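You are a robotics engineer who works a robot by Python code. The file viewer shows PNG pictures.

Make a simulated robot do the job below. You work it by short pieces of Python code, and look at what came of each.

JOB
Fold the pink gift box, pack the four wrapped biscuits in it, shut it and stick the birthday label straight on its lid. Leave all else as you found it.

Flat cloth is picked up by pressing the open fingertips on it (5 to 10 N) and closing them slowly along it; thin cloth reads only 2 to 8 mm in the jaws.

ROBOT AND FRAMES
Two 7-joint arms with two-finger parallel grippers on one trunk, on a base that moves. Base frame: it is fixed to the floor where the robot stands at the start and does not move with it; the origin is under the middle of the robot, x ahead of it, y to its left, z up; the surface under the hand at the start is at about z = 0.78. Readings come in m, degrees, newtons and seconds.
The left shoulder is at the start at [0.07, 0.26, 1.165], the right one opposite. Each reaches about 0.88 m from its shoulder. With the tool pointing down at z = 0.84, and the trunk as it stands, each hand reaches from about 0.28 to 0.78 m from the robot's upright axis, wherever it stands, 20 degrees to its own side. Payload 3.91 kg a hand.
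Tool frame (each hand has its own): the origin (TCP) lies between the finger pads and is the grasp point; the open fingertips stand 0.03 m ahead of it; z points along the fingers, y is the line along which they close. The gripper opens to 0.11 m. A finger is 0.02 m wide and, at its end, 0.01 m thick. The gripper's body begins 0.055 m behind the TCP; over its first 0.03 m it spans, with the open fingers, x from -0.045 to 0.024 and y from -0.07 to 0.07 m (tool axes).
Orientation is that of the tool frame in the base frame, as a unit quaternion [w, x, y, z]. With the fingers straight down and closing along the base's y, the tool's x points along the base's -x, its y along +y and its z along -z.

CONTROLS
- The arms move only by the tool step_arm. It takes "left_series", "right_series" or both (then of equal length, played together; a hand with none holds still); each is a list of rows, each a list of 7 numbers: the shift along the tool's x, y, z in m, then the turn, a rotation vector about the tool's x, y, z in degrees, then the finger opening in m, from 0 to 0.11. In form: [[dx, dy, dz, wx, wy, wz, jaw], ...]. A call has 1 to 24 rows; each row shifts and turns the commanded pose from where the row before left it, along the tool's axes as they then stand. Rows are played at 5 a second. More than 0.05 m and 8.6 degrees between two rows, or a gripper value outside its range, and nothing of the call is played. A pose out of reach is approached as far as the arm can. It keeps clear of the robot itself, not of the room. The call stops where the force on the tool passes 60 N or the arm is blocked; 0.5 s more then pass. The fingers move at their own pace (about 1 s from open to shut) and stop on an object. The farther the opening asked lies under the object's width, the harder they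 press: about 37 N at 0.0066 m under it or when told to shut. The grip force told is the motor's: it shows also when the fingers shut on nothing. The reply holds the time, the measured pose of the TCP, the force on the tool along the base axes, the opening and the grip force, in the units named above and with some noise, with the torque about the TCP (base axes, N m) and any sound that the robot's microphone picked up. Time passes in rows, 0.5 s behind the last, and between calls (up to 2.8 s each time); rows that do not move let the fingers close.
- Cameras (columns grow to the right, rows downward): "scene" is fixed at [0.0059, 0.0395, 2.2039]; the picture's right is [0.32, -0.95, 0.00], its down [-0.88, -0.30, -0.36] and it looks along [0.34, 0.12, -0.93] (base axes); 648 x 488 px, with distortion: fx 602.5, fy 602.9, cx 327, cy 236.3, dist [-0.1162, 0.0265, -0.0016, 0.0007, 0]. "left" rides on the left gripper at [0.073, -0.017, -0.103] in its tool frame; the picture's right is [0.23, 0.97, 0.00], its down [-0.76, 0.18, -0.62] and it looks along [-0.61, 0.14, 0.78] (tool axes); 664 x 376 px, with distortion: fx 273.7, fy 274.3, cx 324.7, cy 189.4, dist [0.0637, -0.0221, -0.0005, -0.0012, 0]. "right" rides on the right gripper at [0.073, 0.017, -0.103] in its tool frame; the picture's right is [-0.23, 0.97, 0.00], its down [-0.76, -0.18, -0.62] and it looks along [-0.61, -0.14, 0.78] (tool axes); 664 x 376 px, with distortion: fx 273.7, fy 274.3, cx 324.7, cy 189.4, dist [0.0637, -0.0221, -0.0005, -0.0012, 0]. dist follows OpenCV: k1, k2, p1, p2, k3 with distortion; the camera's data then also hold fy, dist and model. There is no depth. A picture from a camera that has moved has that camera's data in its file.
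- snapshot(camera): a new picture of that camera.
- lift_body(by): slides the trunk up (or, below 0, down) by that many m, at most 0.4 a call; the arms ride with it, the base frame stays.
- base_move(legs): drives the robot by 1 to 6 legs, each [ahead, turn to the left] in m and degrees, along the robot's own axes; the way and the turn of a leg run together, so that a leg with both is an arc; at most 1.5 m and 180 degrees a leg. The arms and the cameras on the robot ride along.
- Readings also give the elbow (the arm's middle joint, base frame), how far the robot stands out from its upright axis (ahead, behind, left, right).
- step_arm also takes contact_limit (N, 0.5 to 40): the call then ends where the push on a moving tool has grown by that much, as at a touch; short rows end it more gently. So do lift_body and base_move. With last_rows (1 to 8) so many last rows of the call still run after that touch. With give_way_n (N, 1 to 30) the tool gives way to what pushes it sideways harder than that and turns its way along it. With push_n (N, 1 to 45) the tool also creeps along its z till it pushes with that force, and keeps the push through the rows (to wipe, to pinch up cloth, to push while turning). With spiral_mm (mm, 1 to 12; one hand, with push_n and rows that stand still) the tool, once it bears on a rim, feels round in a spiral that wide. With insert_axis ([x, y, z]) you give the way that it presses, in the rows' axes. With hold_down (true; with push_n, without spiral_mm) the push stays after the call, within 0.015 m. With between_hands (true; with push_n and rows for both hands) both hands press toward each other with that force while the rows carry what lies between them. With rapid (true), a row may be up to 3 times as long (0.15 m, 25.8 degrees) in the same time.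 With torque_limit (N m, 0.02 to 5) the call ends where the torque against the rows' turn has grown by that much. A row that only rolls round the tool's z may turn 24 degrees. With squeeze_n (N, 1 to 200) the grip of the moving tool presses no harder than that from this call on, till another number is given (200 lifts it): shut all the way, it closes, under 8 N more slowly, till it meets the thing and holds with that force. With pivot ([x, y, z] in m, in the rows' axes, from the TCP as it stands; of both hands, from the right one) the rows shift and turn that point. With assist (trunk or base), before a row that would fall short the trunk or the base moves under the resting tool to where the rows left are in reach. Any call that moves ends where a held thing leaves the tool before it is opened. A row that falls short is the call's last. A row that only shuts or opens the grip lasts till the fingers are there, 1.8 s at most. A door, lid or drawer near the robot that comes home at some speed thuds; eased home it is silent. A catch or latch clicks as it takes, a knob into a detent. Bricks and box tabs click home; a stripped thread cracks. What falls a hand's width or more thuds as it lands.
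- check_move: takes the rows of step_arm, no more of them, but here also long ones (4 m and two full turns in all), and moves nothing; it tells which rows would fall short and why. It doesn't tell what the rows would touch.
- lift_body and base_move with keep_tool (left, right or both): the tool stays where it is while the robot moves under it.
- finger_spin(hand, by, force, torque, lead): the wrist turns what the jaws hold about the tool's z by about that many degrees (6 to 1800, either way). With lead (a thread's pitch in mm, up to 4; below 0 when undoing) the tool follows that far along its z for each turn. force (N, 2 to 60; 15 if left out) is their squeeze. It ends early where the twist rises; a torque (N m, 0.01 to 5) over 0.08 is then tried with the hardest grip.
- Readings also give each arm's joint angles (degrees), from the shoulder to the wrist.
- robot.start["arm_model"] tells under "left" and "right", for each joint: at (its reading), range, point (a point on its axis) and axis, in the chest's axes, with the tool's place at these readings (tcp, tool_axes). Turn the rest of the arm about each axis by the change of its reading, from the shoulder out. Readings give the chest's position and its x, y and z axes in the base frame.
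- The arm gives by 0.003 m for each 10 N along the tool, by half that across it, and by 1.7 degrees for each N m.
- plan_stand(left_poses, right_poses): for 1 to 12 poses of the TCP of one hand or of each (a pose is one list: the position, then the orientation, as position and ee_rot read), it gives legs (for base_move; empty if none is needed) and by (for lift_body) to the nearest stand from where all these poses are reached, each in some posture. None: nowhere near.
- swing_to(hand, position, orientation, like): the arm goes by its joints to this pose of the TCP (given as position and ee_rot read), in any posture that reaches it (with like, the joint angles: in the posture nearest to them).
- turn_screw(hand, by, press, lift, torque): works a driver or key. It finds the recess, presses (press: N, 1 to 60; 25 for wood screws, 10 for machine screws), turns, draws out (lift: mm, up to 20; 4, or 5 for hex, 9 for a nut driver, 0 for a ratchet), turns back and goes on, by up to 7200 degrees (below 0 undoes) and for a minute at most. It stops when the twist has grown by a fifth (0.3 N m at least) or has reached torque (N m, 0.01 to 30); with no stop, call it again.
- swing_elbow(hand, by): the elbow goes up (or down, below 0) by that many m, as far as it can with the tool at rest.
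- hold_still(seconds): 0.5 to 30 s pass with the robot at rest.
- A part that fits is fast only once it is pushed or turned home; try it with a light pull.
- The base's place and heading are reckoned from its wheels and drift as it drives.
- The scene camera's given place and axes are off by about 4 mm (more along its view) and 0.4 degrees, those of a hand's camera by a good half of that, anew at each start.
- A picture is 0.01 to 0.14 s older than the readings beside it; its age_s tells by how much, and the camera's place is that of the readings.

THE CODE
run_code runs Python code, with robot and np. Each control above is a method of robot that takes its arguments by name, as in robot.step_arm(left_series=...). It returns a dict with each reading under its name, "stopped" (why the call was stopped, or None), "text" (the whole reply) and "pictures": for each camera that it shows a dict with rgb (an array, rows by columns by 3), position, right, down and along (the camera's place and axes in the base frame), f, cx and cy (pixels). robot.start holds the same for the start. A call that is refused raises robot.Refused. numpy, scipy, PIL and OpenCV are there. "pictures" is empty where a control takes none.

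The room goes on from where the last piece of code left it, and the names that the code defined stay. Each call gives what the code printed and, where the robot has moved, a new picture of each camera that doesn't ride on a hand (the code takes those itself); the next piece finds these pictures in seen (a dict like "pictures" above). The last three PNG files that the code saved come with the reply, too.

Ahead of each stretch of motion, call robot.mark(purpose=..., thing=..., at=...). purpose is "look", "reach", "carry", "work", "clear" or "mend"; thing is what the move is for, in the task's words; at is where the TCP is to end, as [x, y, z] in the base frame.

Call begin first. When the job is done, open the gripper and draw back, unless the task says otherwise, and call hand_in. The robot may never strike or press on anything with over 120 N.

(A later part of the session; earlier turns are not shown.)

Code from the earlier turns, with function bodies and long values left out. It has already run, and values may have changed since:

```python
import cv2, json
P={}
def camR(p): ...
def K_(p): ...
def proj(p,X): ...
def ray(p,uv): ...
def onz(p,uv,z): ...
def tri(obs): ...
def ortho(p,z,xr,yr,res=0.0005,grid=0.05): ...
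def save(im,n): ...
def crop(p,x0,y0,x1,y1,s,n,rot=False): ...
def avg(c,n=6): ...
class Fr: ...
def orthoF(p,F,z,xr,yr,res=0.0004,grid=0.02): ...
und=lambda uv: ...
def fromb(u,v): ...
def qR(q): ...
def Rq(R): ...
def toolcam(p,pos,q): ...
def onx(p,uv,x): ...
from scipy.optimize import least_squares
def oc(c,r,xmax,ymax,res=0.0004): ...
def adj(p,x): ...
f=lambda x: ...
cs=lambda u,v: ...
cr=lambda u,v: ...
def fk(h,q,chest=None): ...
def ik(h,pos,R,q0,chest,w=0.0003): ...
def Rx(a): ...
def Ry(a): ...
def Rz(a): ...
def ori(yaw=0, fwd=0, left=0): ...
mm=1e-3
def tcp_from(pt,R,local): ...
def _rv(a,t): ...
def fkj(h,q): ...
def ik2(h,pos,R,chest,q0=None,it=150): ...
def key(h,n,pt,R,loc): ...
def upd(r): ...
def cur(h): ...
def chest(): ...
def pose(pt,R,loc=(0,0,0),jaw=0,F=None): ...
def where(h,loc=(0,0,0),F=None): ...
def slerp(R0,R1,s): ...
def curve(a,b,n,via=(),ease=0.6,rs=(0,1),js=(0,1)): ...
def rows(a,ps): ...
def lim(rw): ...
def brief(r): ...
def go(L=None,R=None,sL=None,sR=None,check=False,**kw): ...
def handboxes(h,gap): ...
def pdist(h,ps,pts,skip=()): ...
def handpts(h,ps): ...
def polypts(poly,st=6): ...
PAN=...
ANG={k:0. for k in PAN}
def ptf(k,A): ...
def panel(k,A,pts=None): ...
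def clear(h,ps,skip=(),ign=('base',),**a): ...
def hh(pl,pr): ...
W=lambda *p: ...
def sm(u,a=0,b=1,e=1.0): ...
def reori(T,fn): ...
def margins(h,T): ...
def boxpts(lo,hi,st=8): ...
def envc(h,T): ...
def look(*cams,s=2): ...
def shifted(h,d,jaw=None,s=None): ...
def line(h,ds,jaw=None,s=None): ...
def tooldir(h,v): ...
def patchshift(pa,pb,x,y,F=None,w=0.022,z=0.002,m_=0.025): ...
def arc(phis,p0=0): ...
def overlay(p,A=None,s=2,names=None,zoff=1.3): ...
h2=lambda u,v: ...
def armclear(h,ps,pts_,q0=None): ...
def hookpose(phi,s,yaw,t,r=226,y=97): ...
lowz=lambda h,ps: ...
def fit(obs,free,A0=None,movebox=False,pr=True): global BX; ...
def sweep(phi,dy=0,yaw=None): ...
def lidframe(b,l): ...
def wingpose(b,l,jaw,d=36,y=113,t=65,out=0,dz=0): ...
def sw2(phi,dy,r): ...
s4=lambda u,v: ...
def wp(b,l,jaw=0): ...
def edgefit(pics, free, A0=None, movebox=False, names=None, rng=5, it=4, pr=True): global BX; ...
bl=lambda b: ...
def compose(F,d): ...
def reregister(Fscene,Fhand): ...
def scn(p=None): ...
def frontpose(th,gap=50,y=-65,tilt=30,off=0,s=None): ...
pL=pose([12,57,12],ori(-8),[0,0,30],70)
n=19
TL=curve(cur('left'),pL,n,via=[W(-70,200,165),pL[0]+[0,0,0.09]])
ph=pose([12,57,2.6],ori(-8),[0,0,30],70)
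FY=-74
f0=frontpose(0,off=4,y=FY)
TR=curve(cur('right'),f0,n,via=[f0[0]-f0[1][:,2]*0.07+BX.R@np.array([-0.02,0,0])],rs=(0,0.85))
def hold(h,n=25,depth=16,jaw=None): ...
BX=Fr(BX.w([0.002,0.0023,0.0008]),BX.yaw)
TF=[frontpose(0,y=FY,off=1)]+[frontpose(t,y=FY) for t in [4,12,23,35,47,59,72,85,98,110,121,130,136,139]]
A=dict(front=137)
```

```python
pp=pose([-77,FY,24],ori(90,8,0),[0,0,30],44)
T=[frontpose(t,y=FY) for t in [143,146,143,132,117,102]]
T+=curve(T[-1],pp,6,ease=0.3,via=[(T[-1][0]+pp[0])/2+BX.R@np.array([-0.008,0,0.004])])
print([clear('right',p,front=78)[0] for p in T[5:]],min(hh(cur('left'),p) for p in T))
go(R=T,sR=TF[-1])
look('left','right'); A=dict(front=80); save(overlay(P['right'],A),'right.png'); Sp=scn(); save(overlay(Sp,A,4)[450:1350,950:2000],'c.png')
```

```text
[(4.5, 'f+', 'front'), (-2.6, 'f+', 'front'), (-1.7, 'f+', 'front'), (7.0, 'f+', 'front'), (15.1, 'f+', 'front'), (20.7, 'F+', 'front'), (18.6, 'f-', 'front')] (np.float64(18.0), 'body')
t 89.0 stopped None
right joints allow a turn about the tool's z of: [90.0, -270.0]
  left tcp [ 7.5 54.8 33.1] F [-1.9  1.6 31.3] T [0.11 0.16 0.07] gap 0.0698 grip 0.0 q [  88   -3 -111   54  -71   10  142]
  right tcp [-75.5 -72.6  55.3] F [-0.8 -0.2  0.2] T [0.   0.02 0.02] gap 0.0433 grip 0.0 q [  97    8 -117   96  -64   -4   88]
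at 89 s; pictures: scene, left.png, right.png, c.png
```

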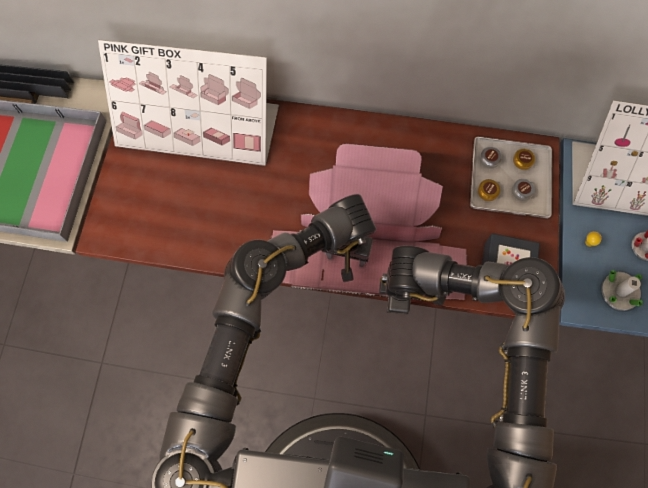

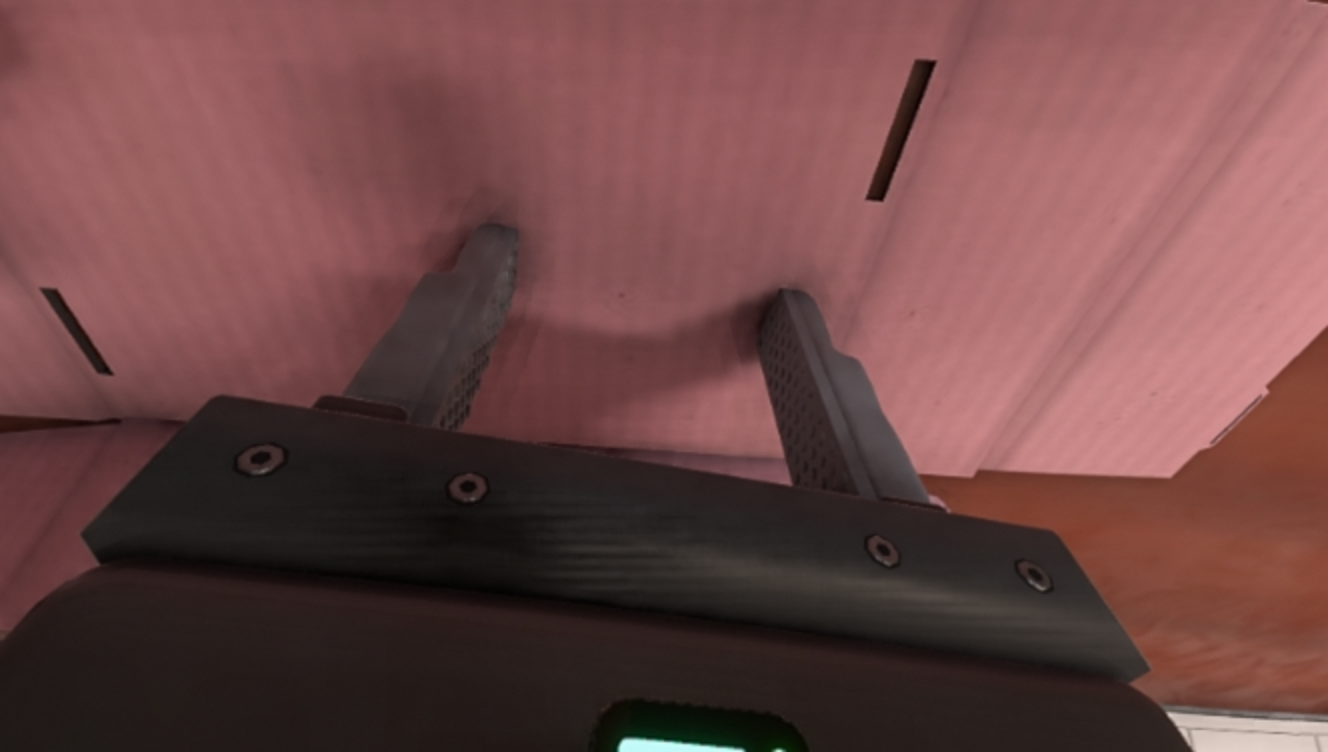

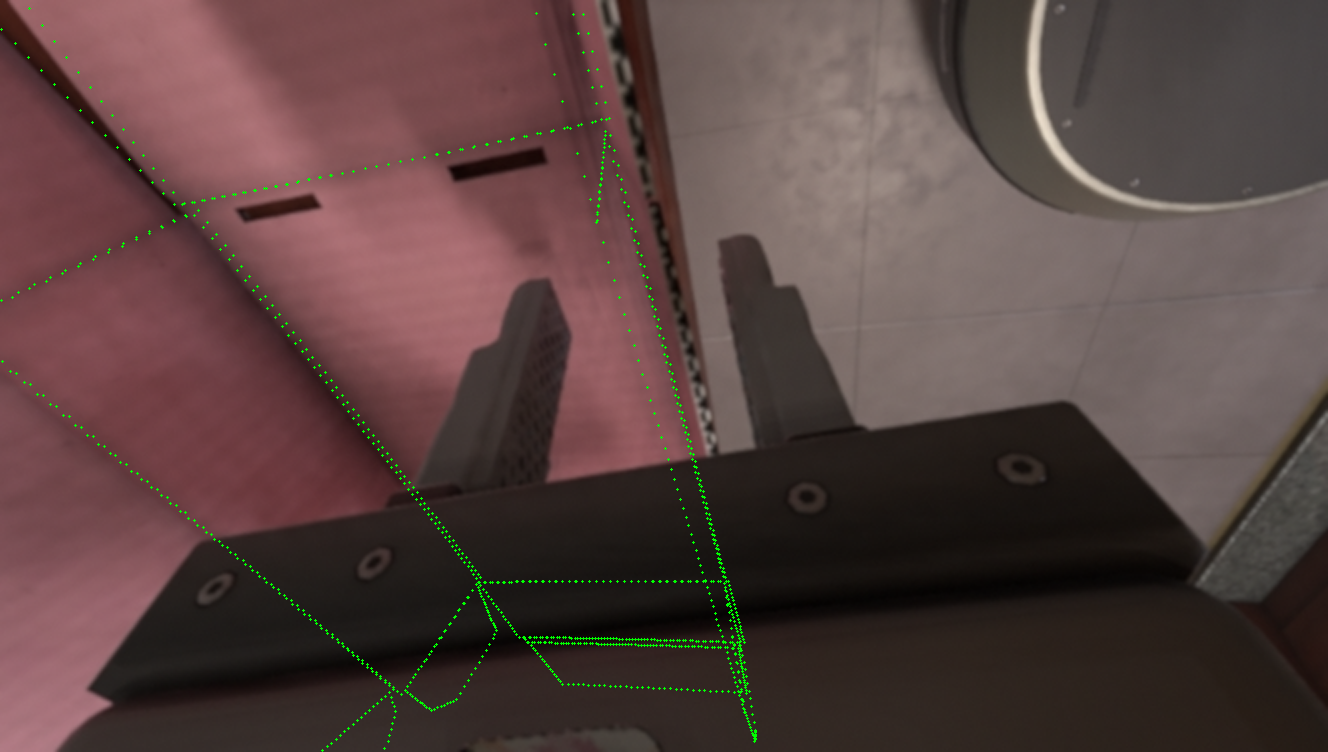

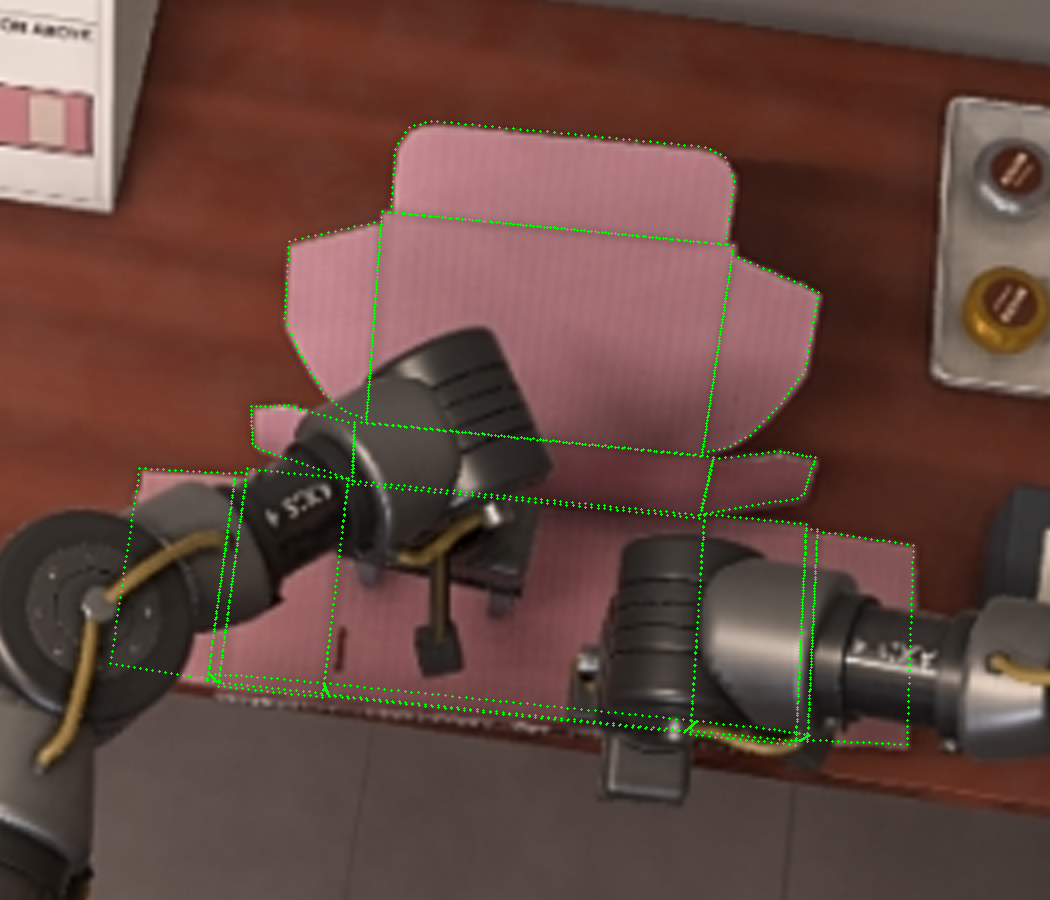

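```python
Rp=P['right']
A,_=fit([(Rp,h2(693,365),'front',(-130.5,-70,0))],['front'],dict(front=72))
ANG['front']=72.
Bn=compose(BX,(-31,0,-2.5))
def carry(ps,F0,F1):
    R=F1.R@F0.R.T; return (R@(ps[0]-F0.o)+F1.o,R@ps[1],ps[2])
a=cur('left'); b=cur('right')
robot.mark(purpose='carry',thing='pink gift box (slide it so that the side walls overhang)',at=list(map(float,carry(b,BX,Bn)[0])))
TL=[shifted('left',(0,0,z),70) for z in(0,3,9,15,19)]; TR=[shifted('right',(0,0,0),j) for j in(25,8,0,0,0)]
for u in sm(np.arange(1,7)/6,e=0.7):
    F=compose(BX,(-31*u,0,-2.5*u)); TL.append(carry(shifted('left',(2*u,0,19),70),BX,F)); TR.append(carry(shifted('right',(0,0,0.5),0),BX,F))
go(TL,TR,squeeze_n=200)
Bo=BX; BX=Bn
print(where('left',[0,39,30]),where('left',[0,-39,30]))
look('left','right'); save(overlay(P['right'],dict(front=82)),'right.png'); Sp=scn(); save(overlay(Sp,dict(front=82),4)[450:1350,950:2000],'c.png'); save(overlay(P['left'],dict(front=82)),'left.png')
```

```text
{'front': 70.6} [] res [1.2 3.9]
t 91.8 stopped None
left joints allow a turn about the tool's z of: [340.0, -30.0] | right joints allow a turn about the tool's z of: [80.0, -280.0]
  left tcp [-20.8  52.7  36.5] F [-0.   0.9 -0.2] T [-0.01  0.01 -0.04] gap 0.07 grip 0.1 q [  88    1 -108   66  -73    5  146]
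  right tcp [-109.6  -69.3   54.9] F [ 1.6 -0.   4. ] T [-0.17 -0.21  0.  ] gap 0.0022 grip 36.5 q [  97    8 -115  104  -66   -7   97]
[13.4 91.7  6.4] [ 2.9 14.4  6.6]
at 92 s; pictures: scene, right.png, c.png, left.png
```

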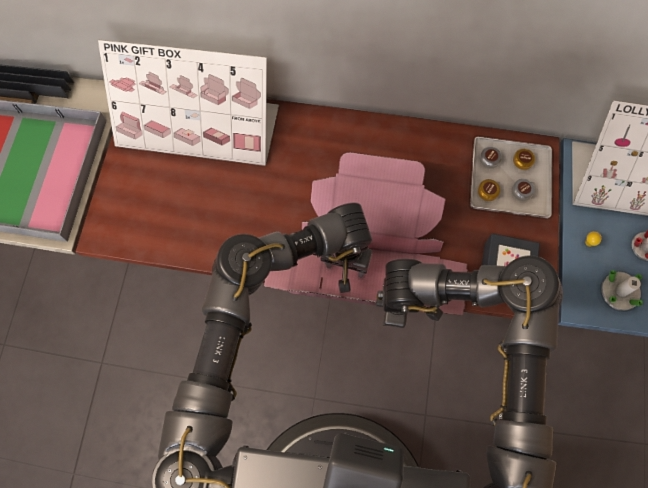

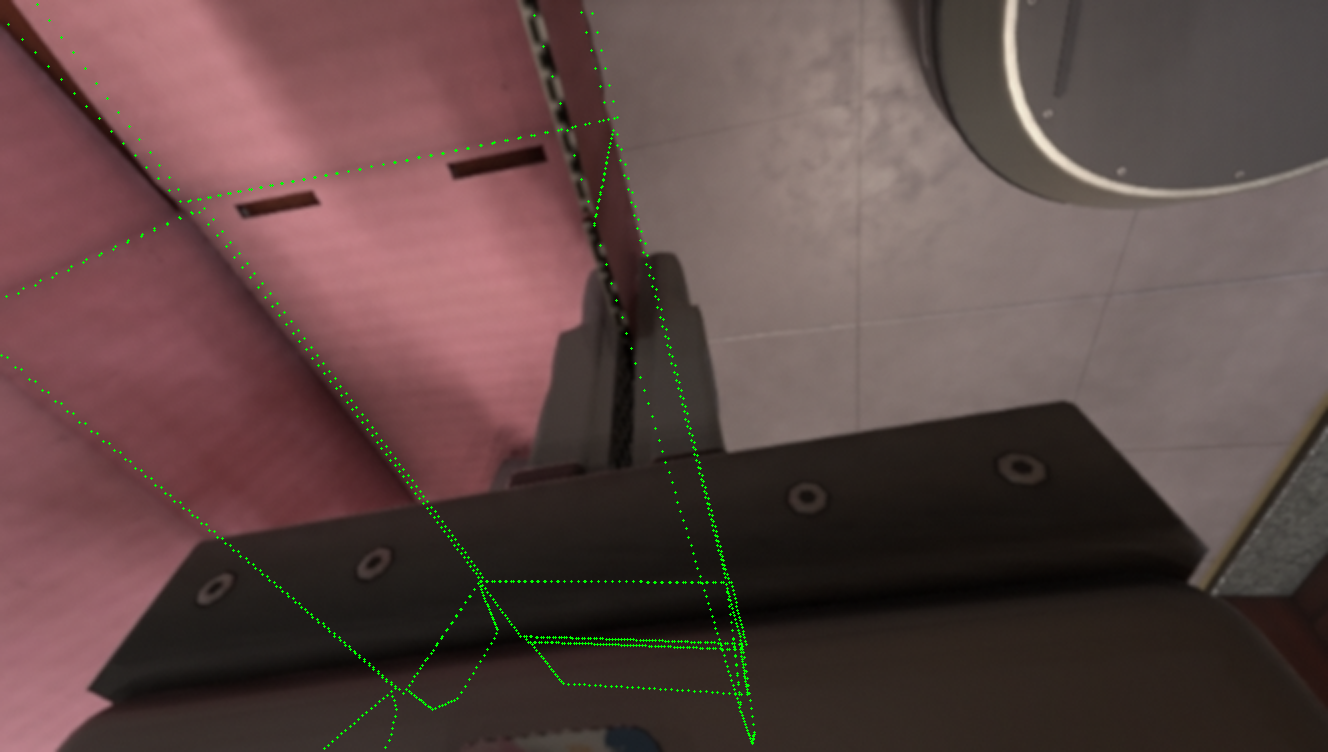

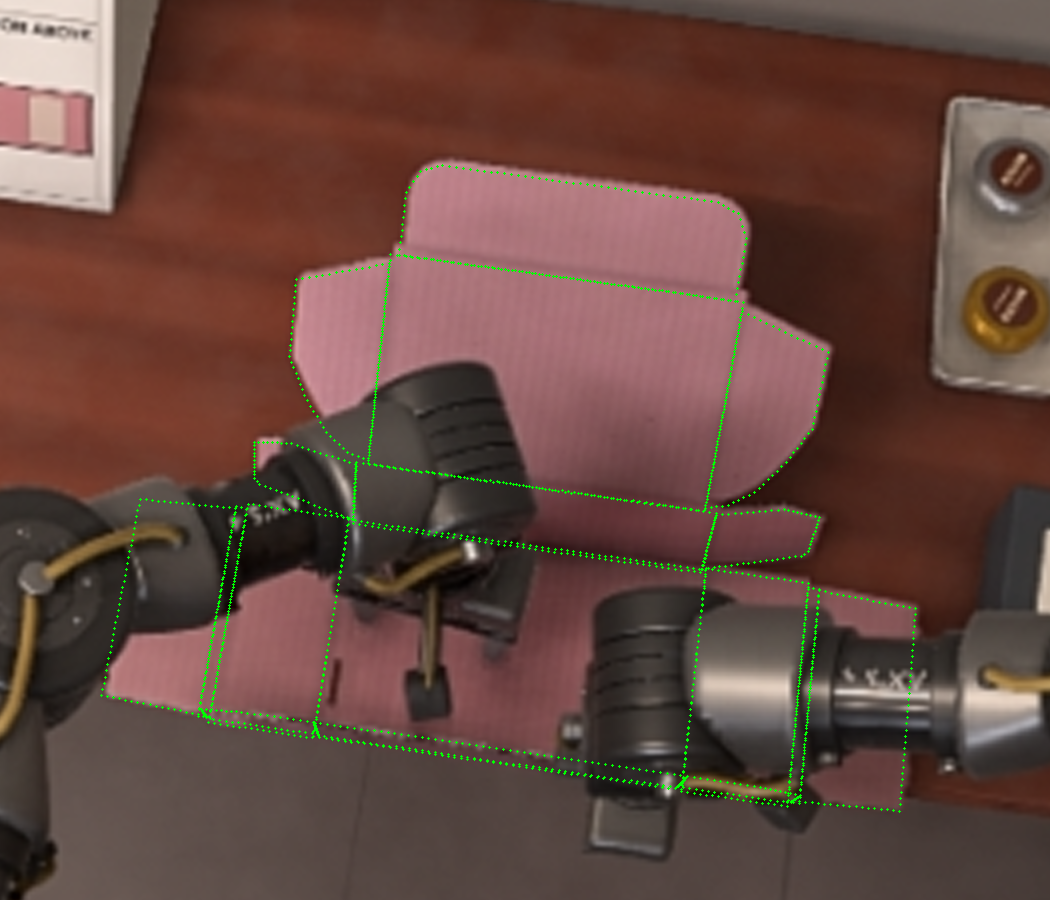

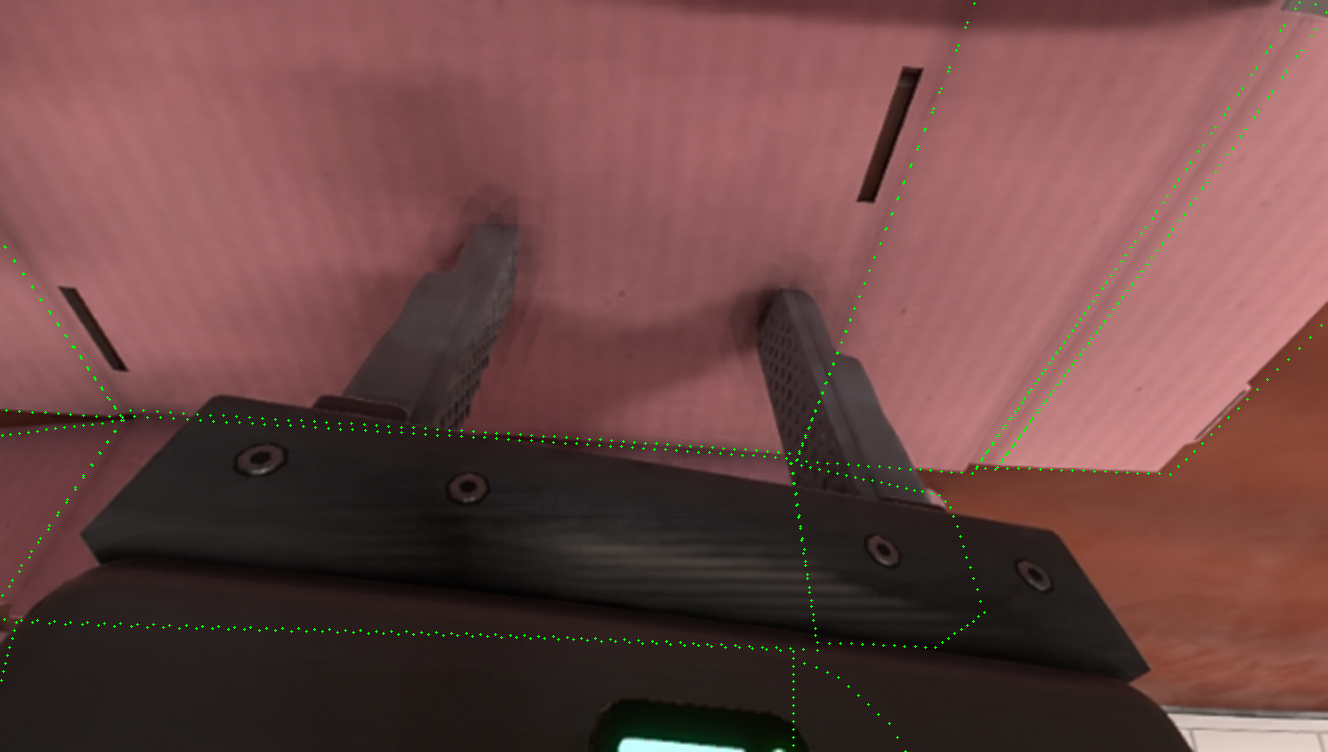

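```python
robot.mark(purpose='work',thing='pink gift box (hold its base down)',at=list(map(float,W(8,53,32.6))))
r=upd(robot.step_arm(left_series=[[0,0,0.002,0,0,0,0.07]]*2+[[0,0,0,0,0,0,0.07]]*4,push_n=25,hold_down=True)); brief(r)
ANG['front']=71.
from matplotlib.path import Path as MP
```

```text
t 93.2 stopped None
left joints allow a turn about the tool's z of: [340.0, -30.0]
  left tcp [ 9.2 53.6 31.2] F [-1.3 -0.4 25.1] T [ 0.1   0.11 -0.04] gap 0.07 grip 0.0 q [  88    1 -108   65  -73    5  146]
  right tcp [-74.8 -73.1  54.4] F [5.7 0.1 2.7] T [ 0.01 -0.32 -0.02] gap 0.0022 grip 37.0 q [  97    7 -115  104  -66   -8   97]
Traceback (most recent call last):
  File "code61", line 5, in <module>
    from matplotlib.path import Path as MP
ModuleNotFoundError: No module named 'matplotlib'
at 93 s; pictures: scene
```

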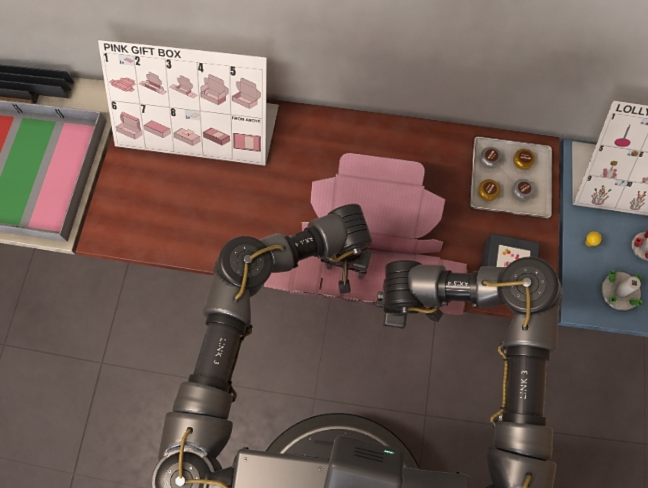

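```python
def inpoly(poly,pts):
    c=np.array(poly,np.float32); return np.array([cv2.pointPolygonTest(c,(float(x),float(y)),False)>=0 for x,y in pts])
def fingerpts(h,ps,names=('f+','f-','F+','F-')):
    o=[]
    for n,(lo,hi) in handboxes(h,ps[2]).items():
        if n not in names: continue
        lo=np.array(lo,float); hi=np.array(hi,float)
        for x in(lo[0],0,hi[0]):
            for y in(lo[1],hi[1]): o+=[(x,y,z) for z in np.linspace(lo[2],hi[2],int((hi[2]-lo[2])/2.5)+1)]
    return np.array(o)*mm@ps[1].T+ps[0]
def touch(h,ps,k,A,names=('f+','f-','F+','F-'),gap=1.2,info=False):
    # shift the hand along panel k's normal till a finger bears on its outer face
    A=dict(ANG,**A); R,t=ptf(k,A); l=(BX.l(fingerpts(h,ps,names))*1000-t)@R
    m=inpoly(PAN[k][3],l[:,:2]); 
    if not m.any(): return ps
    i=l[m][:,2].argmax(); d=-gap-l[m][i,2]
    if info: print(k,round(A[k]),'contact',l[m][i,:2].round(0),'shift',round(d,1))
    return (ps[0]+BX.R@R[:,2]*d*mm,ps[1],ps[2])
def earpose(h,k,a,R,r=46,ht=13,jaw=0,info=False,A={}):
    s=1 if k[-1]=='L' else -1; x0=(-68.5-ht) if k[0]=='f' else (73+ht)
    AA=dict(ANG,**A); AA[k]=a; Rk,t=ptf(k,AA); tip=Rk@np.array([x0,s*(109+r),-14])+t
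    return touch(h,pose(tip,R,[0,0,30],jaw),k,dict(A,**{k:a}),info=info)
Rf=ori(90,17,0)
FE=[earpose('right','fearR',a,Rf,info=True) for a in[-18,0,20,40,60,80,100,118,134,146,152]]
print([lowz('right',p) for p in FE],min(hh(cur('left'),p) for p in FE),margins('right',FE))
Rb=ori(90,0,30)
BE=[earpose('right','bearR',a,Rb,ht=15,r=40,info=True) for a in[-32,-15,5,25,45,65,85,103,120,135,146,152]]
print([lowz('right',p) for p in BE],min(hh(cur('left'),p) for p in BE),margins('right',BE),envc('right',BE))
for a,p in zip([-18,-15,5,25,45,65,85,103,120,135,146,152],BE): print(a,clear('right',p,ign=('base','bearR','sideR','inR','topR'),bearR=a,fearR=72))
```

```text
fearR -18 contact [-121. -160.] shift -4.9
fearR 0 contact [-126. -145.] shift -2.7
fearR 20 contact [-126. -151.] shift -5.2
fearR 40 contact [-123. -157.] shift -5.5
fearR 60 contact [-121. -163.] shift -3.5
fearR 80 contact [-116. -168.] shift 0.3
fearR 100 contact [-109. -144.] shift 0.7
fearR 118 contact [-109. -148.] shift -2.2
fearR 134 contact [-109. -153.] shift -3.5
fearR 146 contact [-109. -156.] shift -3.6
fearR 152 contact [-109. -158.] shift -3.4
[np.float64(0.2), np.float64(5.2), np.float64(9.9), np.float64(15.4), np.float64(20.8), np.float64(24.6), np.float64(26.2), np.float64(26.4), np.float64(25.4), np.float64(23.8), np.float64(22.7)] (np.float64(20.5), 'body') ([21, 22, 22, 23, 23, 23, 23, 23, 23, 23, 23], array([  99.,    6., -122.,  104.,  -61.,  -15.,   99.]))
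bearR -32 contact [ 121. -165.] shift -25.1
bearR -15 contact [ 117. -173.] shift -17.0
bearR 5 contact [ 122. -162.] shift -10.2
bearR 25 contact [ 112. -162.] shift -4.3
bearR 45 contact [  90. -150.] shift -0.4
bearR 65 contact [  90. -154.] shift 0.7
bearR 85 contact [  90. -158.] shift 3.3
bearR 103 contact [  95. -144.] shift 2.7
bearR 120 contact [  95. -147.] shift 1.6
bearR 135 contact [  95. -150.] shift 1.5
bearR 146 contact [  95. -152.] shift 1.9
bearR 152 contact [  95. -153.] shift 2.3
[np.float64(-3.2), np.float64(0.6), np.float64(5.9), np.float64(11.5), np.float64(16.3), np.float64(19.6), np.float64(21.9), np.float64(22.6), np.float64(22.4), np.float64(21.4), np.float64(20.1), np.float64(19.2)] (np.float64(65.9), 'body') ([30, 34, 36, 36, 36, 37, 37, 37, 38, 38, 38, 38], array([  86.,   22., -107.,   75.,  -46.,   18.,   60.])) (-4.6, 'disp', 1)
-18 [(-18.9, 'body', 'wingR'), (23.8, 'body', 'lid')]
-15 [(-5.8, 'body', 'wingR'), (37.4, 'f+', 'back')]
5 [(1.4, 'body', 'wingR'), (35.0, 'f+', 'back')]
25 [(1.5, 'body', 'wingR'), (35.3, 'f-', 'back')]
45 [(7.3, 'body', 'wingR'), (31.7, 'f-', 'back')]
65 [(16.0, 'body', 'wingR'), (30.9, 'f-', 'back')]
85 [(19.3, 'body', 'wingR'), (32.1, 'f-', 'back')]
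103 [(18.1, 'body', 'wingR'), (32.8, 'f-', 'back')]
120 [(14.3, 'body', 'wingR'), (28.3, 'body', 'lid')]
135 [(8.1, 'body', 'wingR'), (21.6, 'body', 'lid')]
146 [(1.7, 'body', 'wingR'), (15.2, 'body', 'lid')]
152 [(-1.5, 'body', 'wingR'), (11.2, 'body', 'lid')]
at 93 s; pictures: none, as the robot has not moved
```

```python
ANG['front']=71.
def earpose(h,k,a,R,r=46,z=25,jaw=0,info=False,A={},back=14):
    s=1 if k[-1]=='L' else -1; AA=dict(ANG,**A); AA[k]=a; Rk,t=ptf(k,AA); sg=-1 if k[0]=='f' else 1; x0=-68.5 if k[0]=='f' else 73
    p0=Rk@np.array([x0,s*(109+r),-back])+t; hd=Rk[:,0]*sg; tip=p0+hd*(z-p0[2])/hd[2]
    return touch(h,pose(tip,R,[0,0,30],jaw),k,dict(A,**{k:a}),info=info)
fa=[-18,0,20,40,60,80,100,118,134,146,152]
FE=[earpose('right','fearR',a,Rf,z=16+14*sm(a,0,90)) for a in fa]
ba=[-32,-15,5,25,45,65,85,103,120,135,146,152]
RB=lambda a: Rz(15)@ori(0,20-4*sm(a,0,90),8+14*sm(a,20,120))
BE=[earpose('right','bearR',a,RB(a),z=27+5*sm(a,20,90),r=50-6*sm(a,0,60),info=True) for a in ba]
print([float(lowz('right',p)) for p in FE+BE],min(hh(cur('left'),p) for p in BE),margins('right',BE),envc('right',BE))
for a,p in zip([-18]+ba[1:],BE): print(a,clear('right',p,ign=('base','bearR','sideR','inR','topR'),bearR=a,fearR=72))
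# from the pinch: open, slide out along the wall, close beyond the ear's tip, come round in front of it
b=cur('right')
T0=[pose([-75,-76,25],ori(90,10),[0,0,30],22),pose([-77,-95,24],ori(90,13),[0,0,30],34),pose([-78,-130,23],ori(90,15),[0,0,30],38),pose([-81,-168,22],ori(90,17),[0,0,30],38),pose([-88,-194,20],Rf,[0,0,30],26),pose([-103,-199,18],Rf,[0,0,30],8),pose([-112,-183,16],Rf,[0,0,30],0),pose([-108,-163,14],Rf,[0,0,30],0)]
for e in(-10,0): print([clear('right',p,fearR=e)[0] for p in T0+FE[:1]])
print(envc('right',T0+FE),lim(rows(b,T0+FE)),BX.l(FE[0][0]+FE[0][1][:,2]*.03))
```

```text
bearR -32 contact [ 128. -153.] shift -11.8
bearR -15 contact [ 130. -147.] shift -15.6
bearR 5 contact [ 125. -158.] shift -17.9
bearR 25 contact [ 121. -166.] shift -16.2
bearR 45 contact [ 119. -173.] shift -10.1
bearR 65 contact [ 113. -174.] shift -0.8
bearR 85 contact [  99. -147.] shift 3.4
bearR 103 contact [  99. -150.] shift 2.1
bearR 120 contact [  99. -153.] shift 1.8
bearR 135 contact [ 100. -156.] shift 2.1
bearR 146 contact [ 102. -158.] shift 2.9
bearR 152 contact [ 103. -159.] shift 3.4
[12.0, 12.6, 13.6, 17.9, 23.2, 26.9, 27.3, 27.7, 28.2, 28.3, 28.4, 19.7, 18.3, 17.6, 18.6, 21.9, 25.5, 26.6, 26.1, 25.8, 25.7, 25.4, 25.3] (np.float64(31.3), 'body') ([31, 31, 32, 31, 31, 31, 31, 31, 31, 31, 31, 31], array([  85.,   24., -100.,   85.,  -50.,   -1.,  140.])) (27.9, 'disp', 3)
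-18 [(-5.4, 'body', 'wingR'), (7.0, 'body', 'lid')]
-15 [(0.2, 'body', 'wingR'), (15.0, 'body', 'lid')]
5 [(13.7, 'body', 'wingR'), (28.8, 'body', 'lid')]
25 [(30.9, 'body', 'wingR'), (44.6, 'body', 'lid')]
45 [(39.4, 'f+', 'back'), (45.1, 'F+', 'wingR')]
65 [(35.5, 'f+', 'back'), (43.0, 'f+', 'fearR')]
85 [(35.5, 'f+', 'fearR'), (36.7, 'f+', 'back')]
103 [(34.9, 'f-', 'fearR'), (35.1, 'f-', 'back')]
120 [(32.8, 'f-', 'back'), (38.6, 'F-', 'fearR')]
135 [(28.1, 'f-', 'back'), (38.4, 'body', 'wingR')]
146 [(22.3, 'f-', 'back'), (30.5, 'body', 'wingR')]
152 [(18.7, 'f-', 'back'), (25.8, 'body', 'wingR')]
[(3.5, 'F+', 'front'), (13.6, 'F+', 'front'), (12.8, 'F+', 'fearR'), (11.4, 'f+', 'fearR'), (14.9, 'f-', 'fearR'), (13.1, 'f-', 'fearR'), (12.8, 'F-', 'fearR'), (8.2, 'F-', 'fearR'), (8.2, 'F-', 'fearR')]
[(3.5, 'F+', 'front'), (13.6, 'F+', 'front'), (17.3, 'f-', 'fearR'), (14.0, 'f-', 'fearR'), (7.0, 'f-', 'fearR'), (16.9, 'F-', 'fearR'), (22.4, 'F-', 'fearR'), (18.0, 'F-', 'fearR'), (16.6, 'F-', 'fearR')]
(96.1, 'label', 4) (np.float64(0.0382), np.float64(3.0)) [-0.10682107 -0.14703394  0.01460881]
at 93 s; pictures: none, as the robot has not moved
```

```python
T=T0+[earpose('right','fearR',a,Rf,z=16+14*sm(a,0,90),r=48) for a in fa[1:]]
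print(lim(rows(cur('right'),T)))
robot.mark(purpose='work',thing='pink gift box right front ear (fold in)',at=list(map(float,T[-1][0])))
go(R=T); FEend=T[-1]
look('left','right'); A=dict(fearR=145); save(overlay(P['right'],A),'right.png'); save(overlay(P['left'],A),'left.png')
```

```text
(np.float64(0.0382), np.float64(3.0))
t 97.6 stopped None
right joints allow a turn about the tool's z of: [70.0, -280.0]
  left tcp [ 9.1 53.5 31.2] F [-0.9  0.3 25.8] T [ 0.1   0.13 -0.03] gap 0.07 grip 0.0 q [  88    1 -108   65  -73    5  146]
  right tcp [-49.5 -73.9  59.2] F [ 0.8 -0.9 -0.3] T [-0.02  0.02  0.01] gap 0.0002 grip 28.2 q [  97    8 -116  104  -66  -15   98]
at 98 s; pictures: scene, right.png, left.png
```

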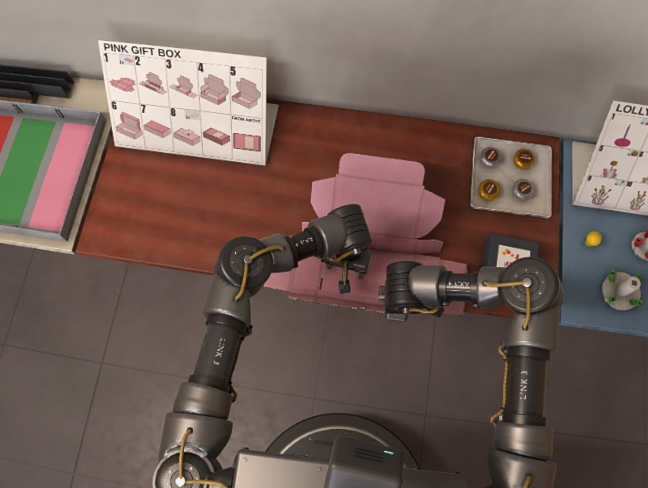

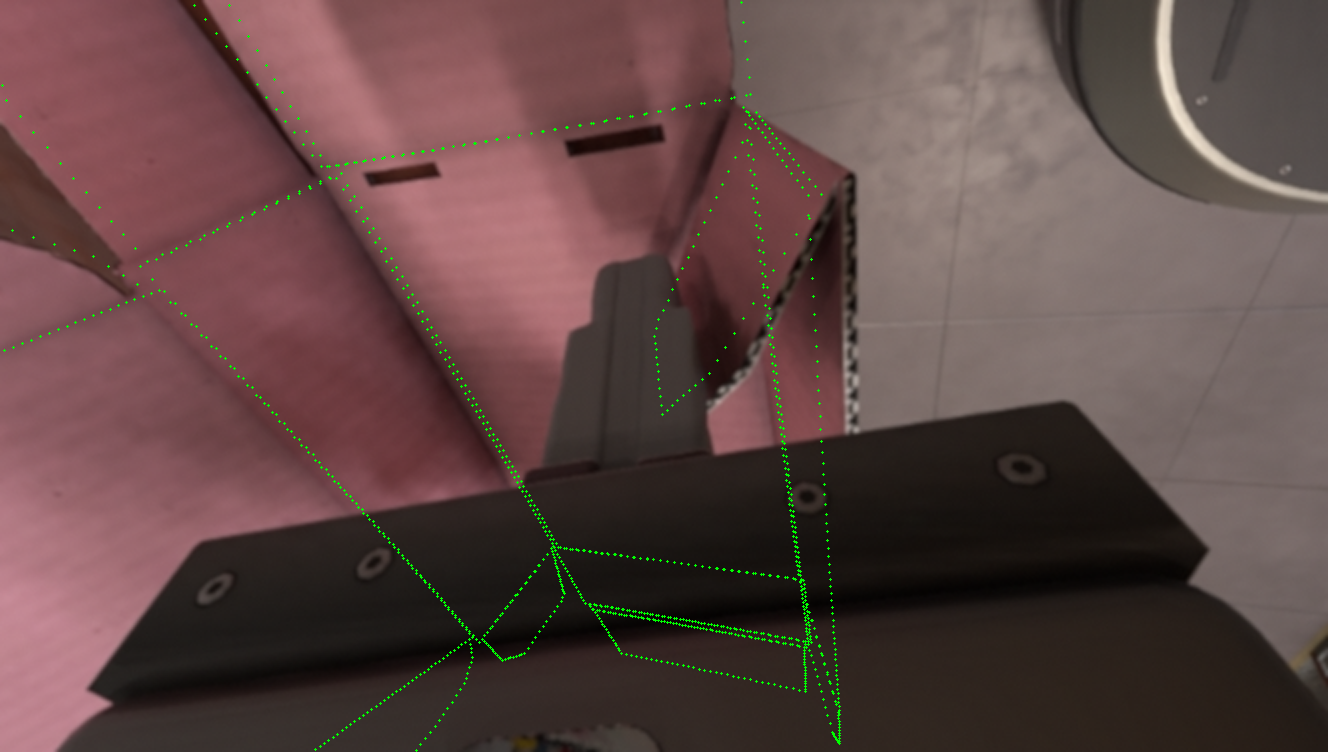

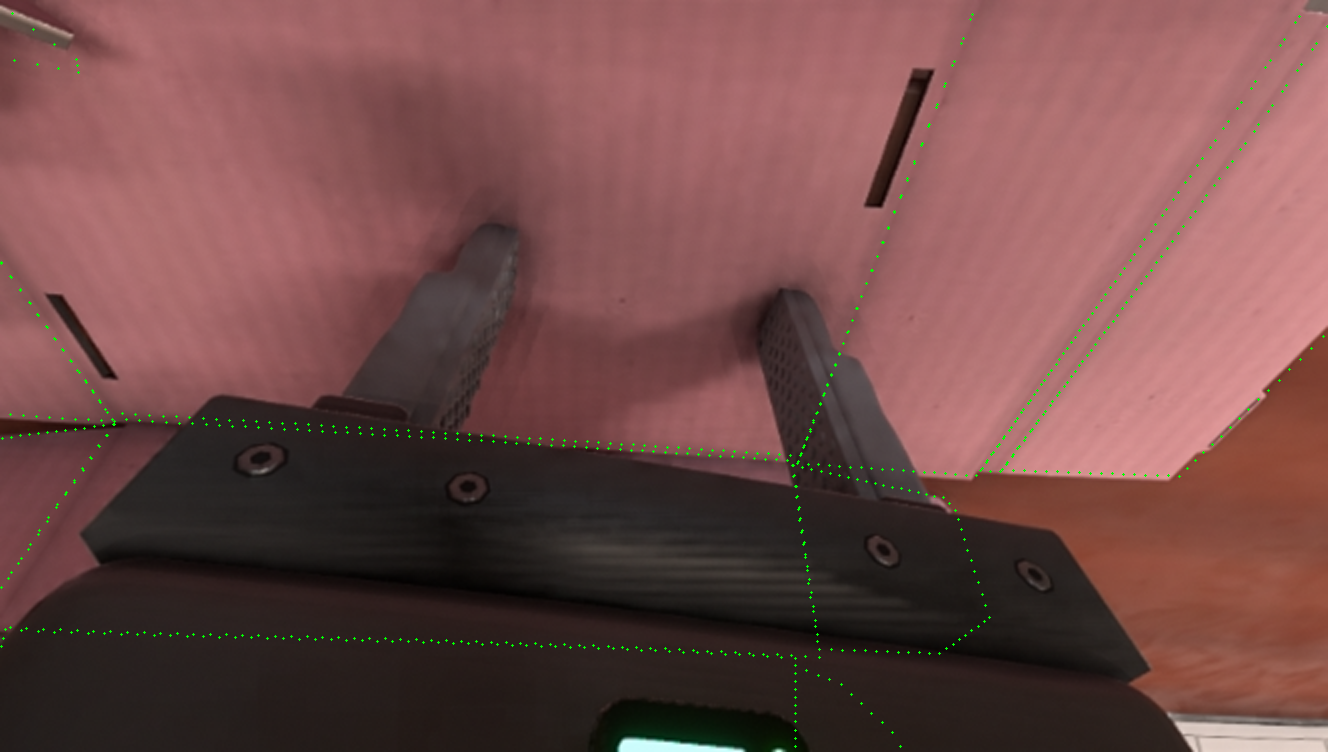

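```python
fe=lambda a,f=71: earpose('right','fearR',a,Rf,z=30,r=48,A=dict(front=f))
T=[fe(158,66),fe(163,62),fe(165,61),fe(165,61)]
go(R=T,sR=FEend); FEend=T[-1]
look('right'); save(overlay(P['right'],dict(fearR=160,front=60)),'right.png')
RB=lambda a: Rz(15)@ori(0,31-15*sm(a,-20,80),8+14*sm(a,20,120))
ba=[-25,-10,8,27,46,65,85,103,120,135,147,156,163]
BE=[earpose('right','bearR',a,RB(a),z=27+5*sm(a,20,90),r=50-6*sm(a,0,60)) for a in ba]
for a,p in zip([-18]+ba[1:],BE): print(a,clear('right',p,ign=('base','bearR','sideR','inR','topR'),bearR=a,fearR=78),hh(cur('left'),p))
tip=lambda p:(BX.l(p[0]+p[1][:,2]*.03)*1000).round(0)
print(tip(BE[0]),tip(fe(70)),tip(fe(100)),tip(fe(130)))
```

```text
t 98.5 stopped None
right joints allow a turn about the tool's z of: [70.0, -280.0]
  left tcp [ 9.1 53.5 31.2] F [-1.6 -0.2 26. ] T [ 0.11  0.14 -0.04] gap 0.07 grip 0.0 q [  88    1 -108   66  -73    5  146]
  right tcp [-68.  -66.1  59. ] F [ 0.8 -0.2 -0.8] T [-0.04 -0.02 -0.01] gap 0.0002 grip 28.0 q [  98    6 -117  107  -66  -16  103]
-18 [(3.1, 'body', 'wingR'), (18.3, 'body', 'lid')] (np.float64(86.0), 'body')
-10 [(9.0, 'body', 'wingR'), (24.1, 'body', 'lid')] (np.float64(96.5), 'body')
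8 [(23.5, 'body', 'wingR'), (37.7, 'body', 'lid')] (np.float64(105.3), 'body')
27 [(38.5, 'body', 'wingR'), (48.2, 'f+', 'back')] (np.float64(103.3), 'body')
46 [(39.5, 'f+', 'back'), (46.4, 'F+', 'wingR')] (np.float64(94.0), 'body')
65 [(35.5, 'f+', 'back'), (42.8, 'f+', 'fearR')] (np.float64(80.7), 'body')
85 [(32.6, 'f+', 'fearR'), (36.7, 'f+', 'back')] (np.float64(69.8), 'body')
103 [(32.0, 'f-', 'fearR'), (35.1, 'f-', 'back')] (np.float64(62.3), 'body')
120 [(32.8, 'f-', 'back'), (35.4, 'f-', 'fearR')] (np.float64(51.4), 'body')
135 [(28.1, 'f-', 'back'), (38.4, 'body', 'wingR')] (np.float64(40.8), 'body')
147 [(21.7, 'f-', 'back'), (29.8, 'body', 'wingR')] (np.float64(33.9), 'body')
156 [(15.8, 'f-', 'back'), (22.5, 'body', 'wingR')] (np.float64(29.7), 'body')
163 [(11.8, 'f-', 'back'), (17.4, 'body', 'wingR')] (np.float64(27.7), 'body')
[ 132. -140.   22.] [ -36. -140.   30.] [ -26. -114.   30.] [-28. -91.  31.]
at 99 s; pictures: scene, right.png
```

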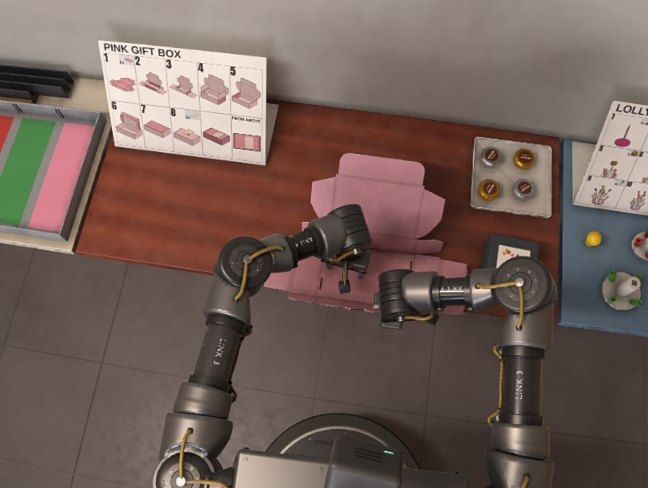

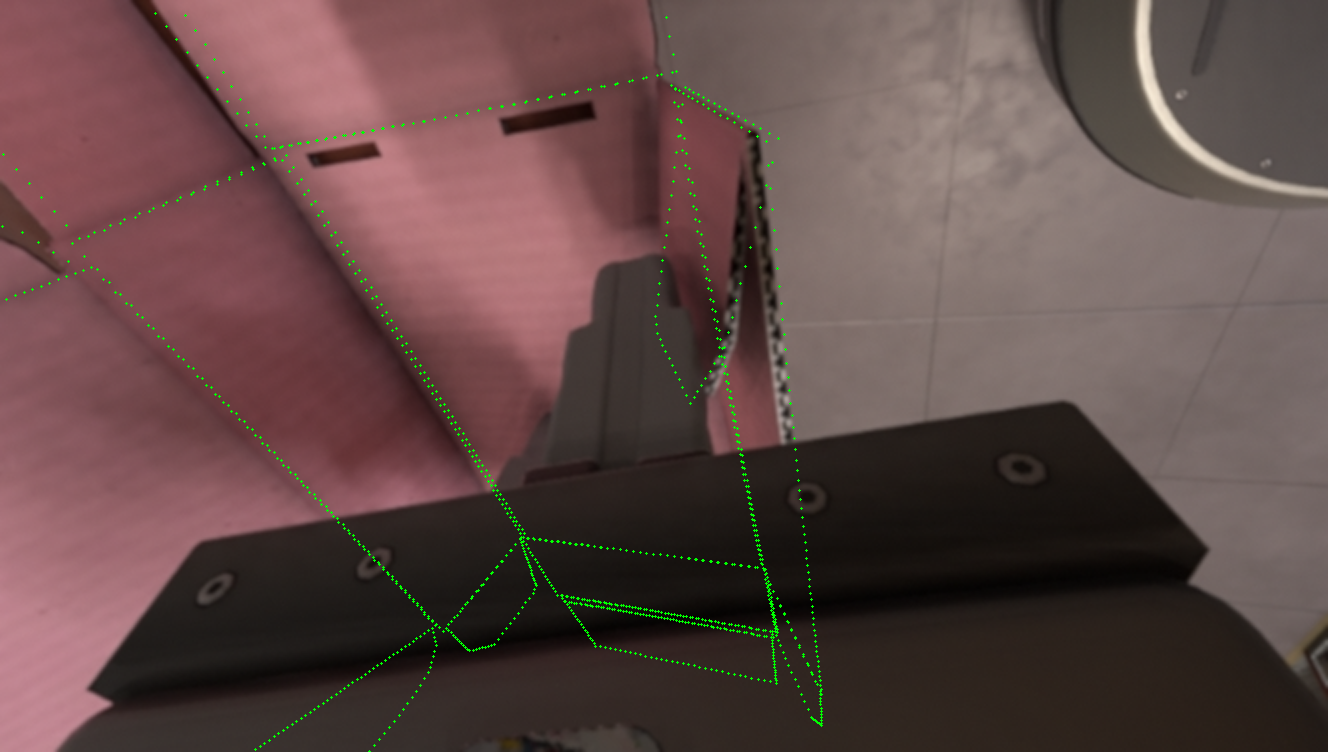

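```python
T=[fe(160,65),fe(145,68),fe(125),fe(103),fe(82)]+[pose([-26,-150,32],ori(86,18,2),[0,0,30],0),pose([-12,-172,33],ori(79,19,4),[0,0,30],0),pose([8,-188,34],ori(71,21,5),[0,0,30],0)]
robot.mark(purpose='reach',thing='pink gift box right back ear',at=list(map(float,BE[0][0])))
go(R=T,sR=FEend)
look('right'); save(overlay(P['right'],dict(fearR=80)),'right.png')
```

```text
t 100.7 stopped None
right joints allow a turn about the tool's z of: [80.0, -280.0]
  left tcp [ 9.1 53.5 31.2] F [-0.8  0.1 25.8] T [ 0.16  0.1  -0.07] gap 0.07 grip 0.1 q [  88    1 -108   65  -72    5  146]
  right tcp [  -7.8 -191.1   59.5] F [ 1.1 -0.3 -0.1] T [0.01 0.01 0.01] gap 0.0002 grip 27.7 q [  96   29 -117  108  -57  -21   98]
at 101 s; pictures: scene, right.png
```

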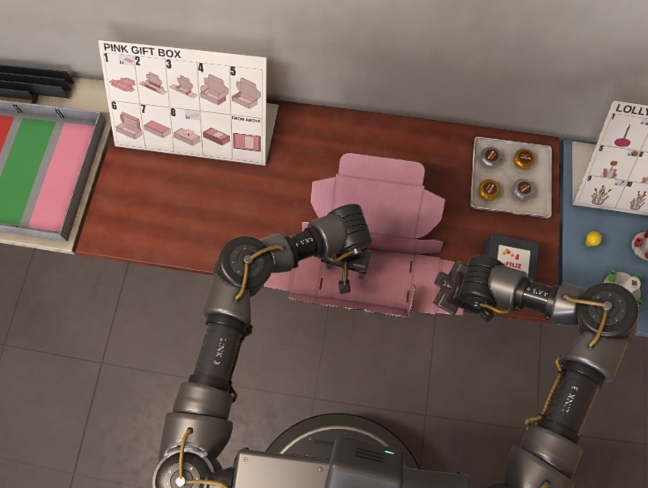

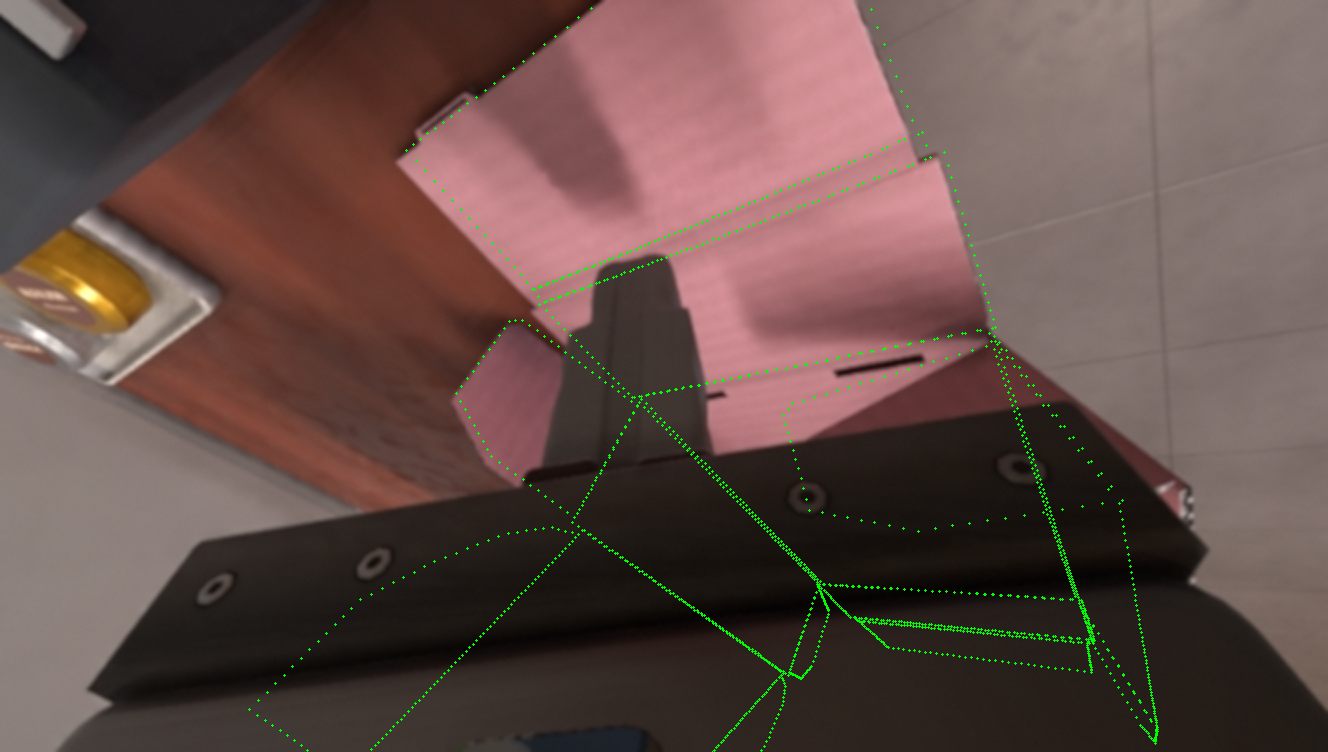

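```python
Rp=P['right']; Sp=scn()
Bk=BX; BX=compose(BX,(1.5,2.5,0))
def ptline(p,uv,k,a,b,A):
    q=proj(p,panel(k,A,np.array([list(a)+[0],list(b)+[0]],float))); d=q[1]-q[0]; return np.cross(d,np.array(uv)-q[0])/np.linalg.norm(d)
def f(x):
    A=dict(ANG,front=x[0],fearR=x[1])
    return np.r_[proj(Rp,panel('front',A,np.array([[-130.5,-109,0]])))[0]-h2(1183,488),ptline(Rp,h2(805,440),'fearR',(-72,-109),(-72,-175),A)]
s=least_squares(f,[60,85]); print(s.x,s.fun)
A=dict(front=s.x[0],fearR=s.x[1]); save(overlay(Rp,A),'right.png'); BX=Bk
save(overlay(Sp,A,8)[1900:2700,2200:3800],'c.png'); crop(Sp,275,237,475,337,8,'a.png')
```

```text
[59.21125382 83.93800036] [-1.26133964e+00 -2.59347530e+00 -6.83485641e-13]
at 101 s; pictures: right.png, c.png, a.png
```

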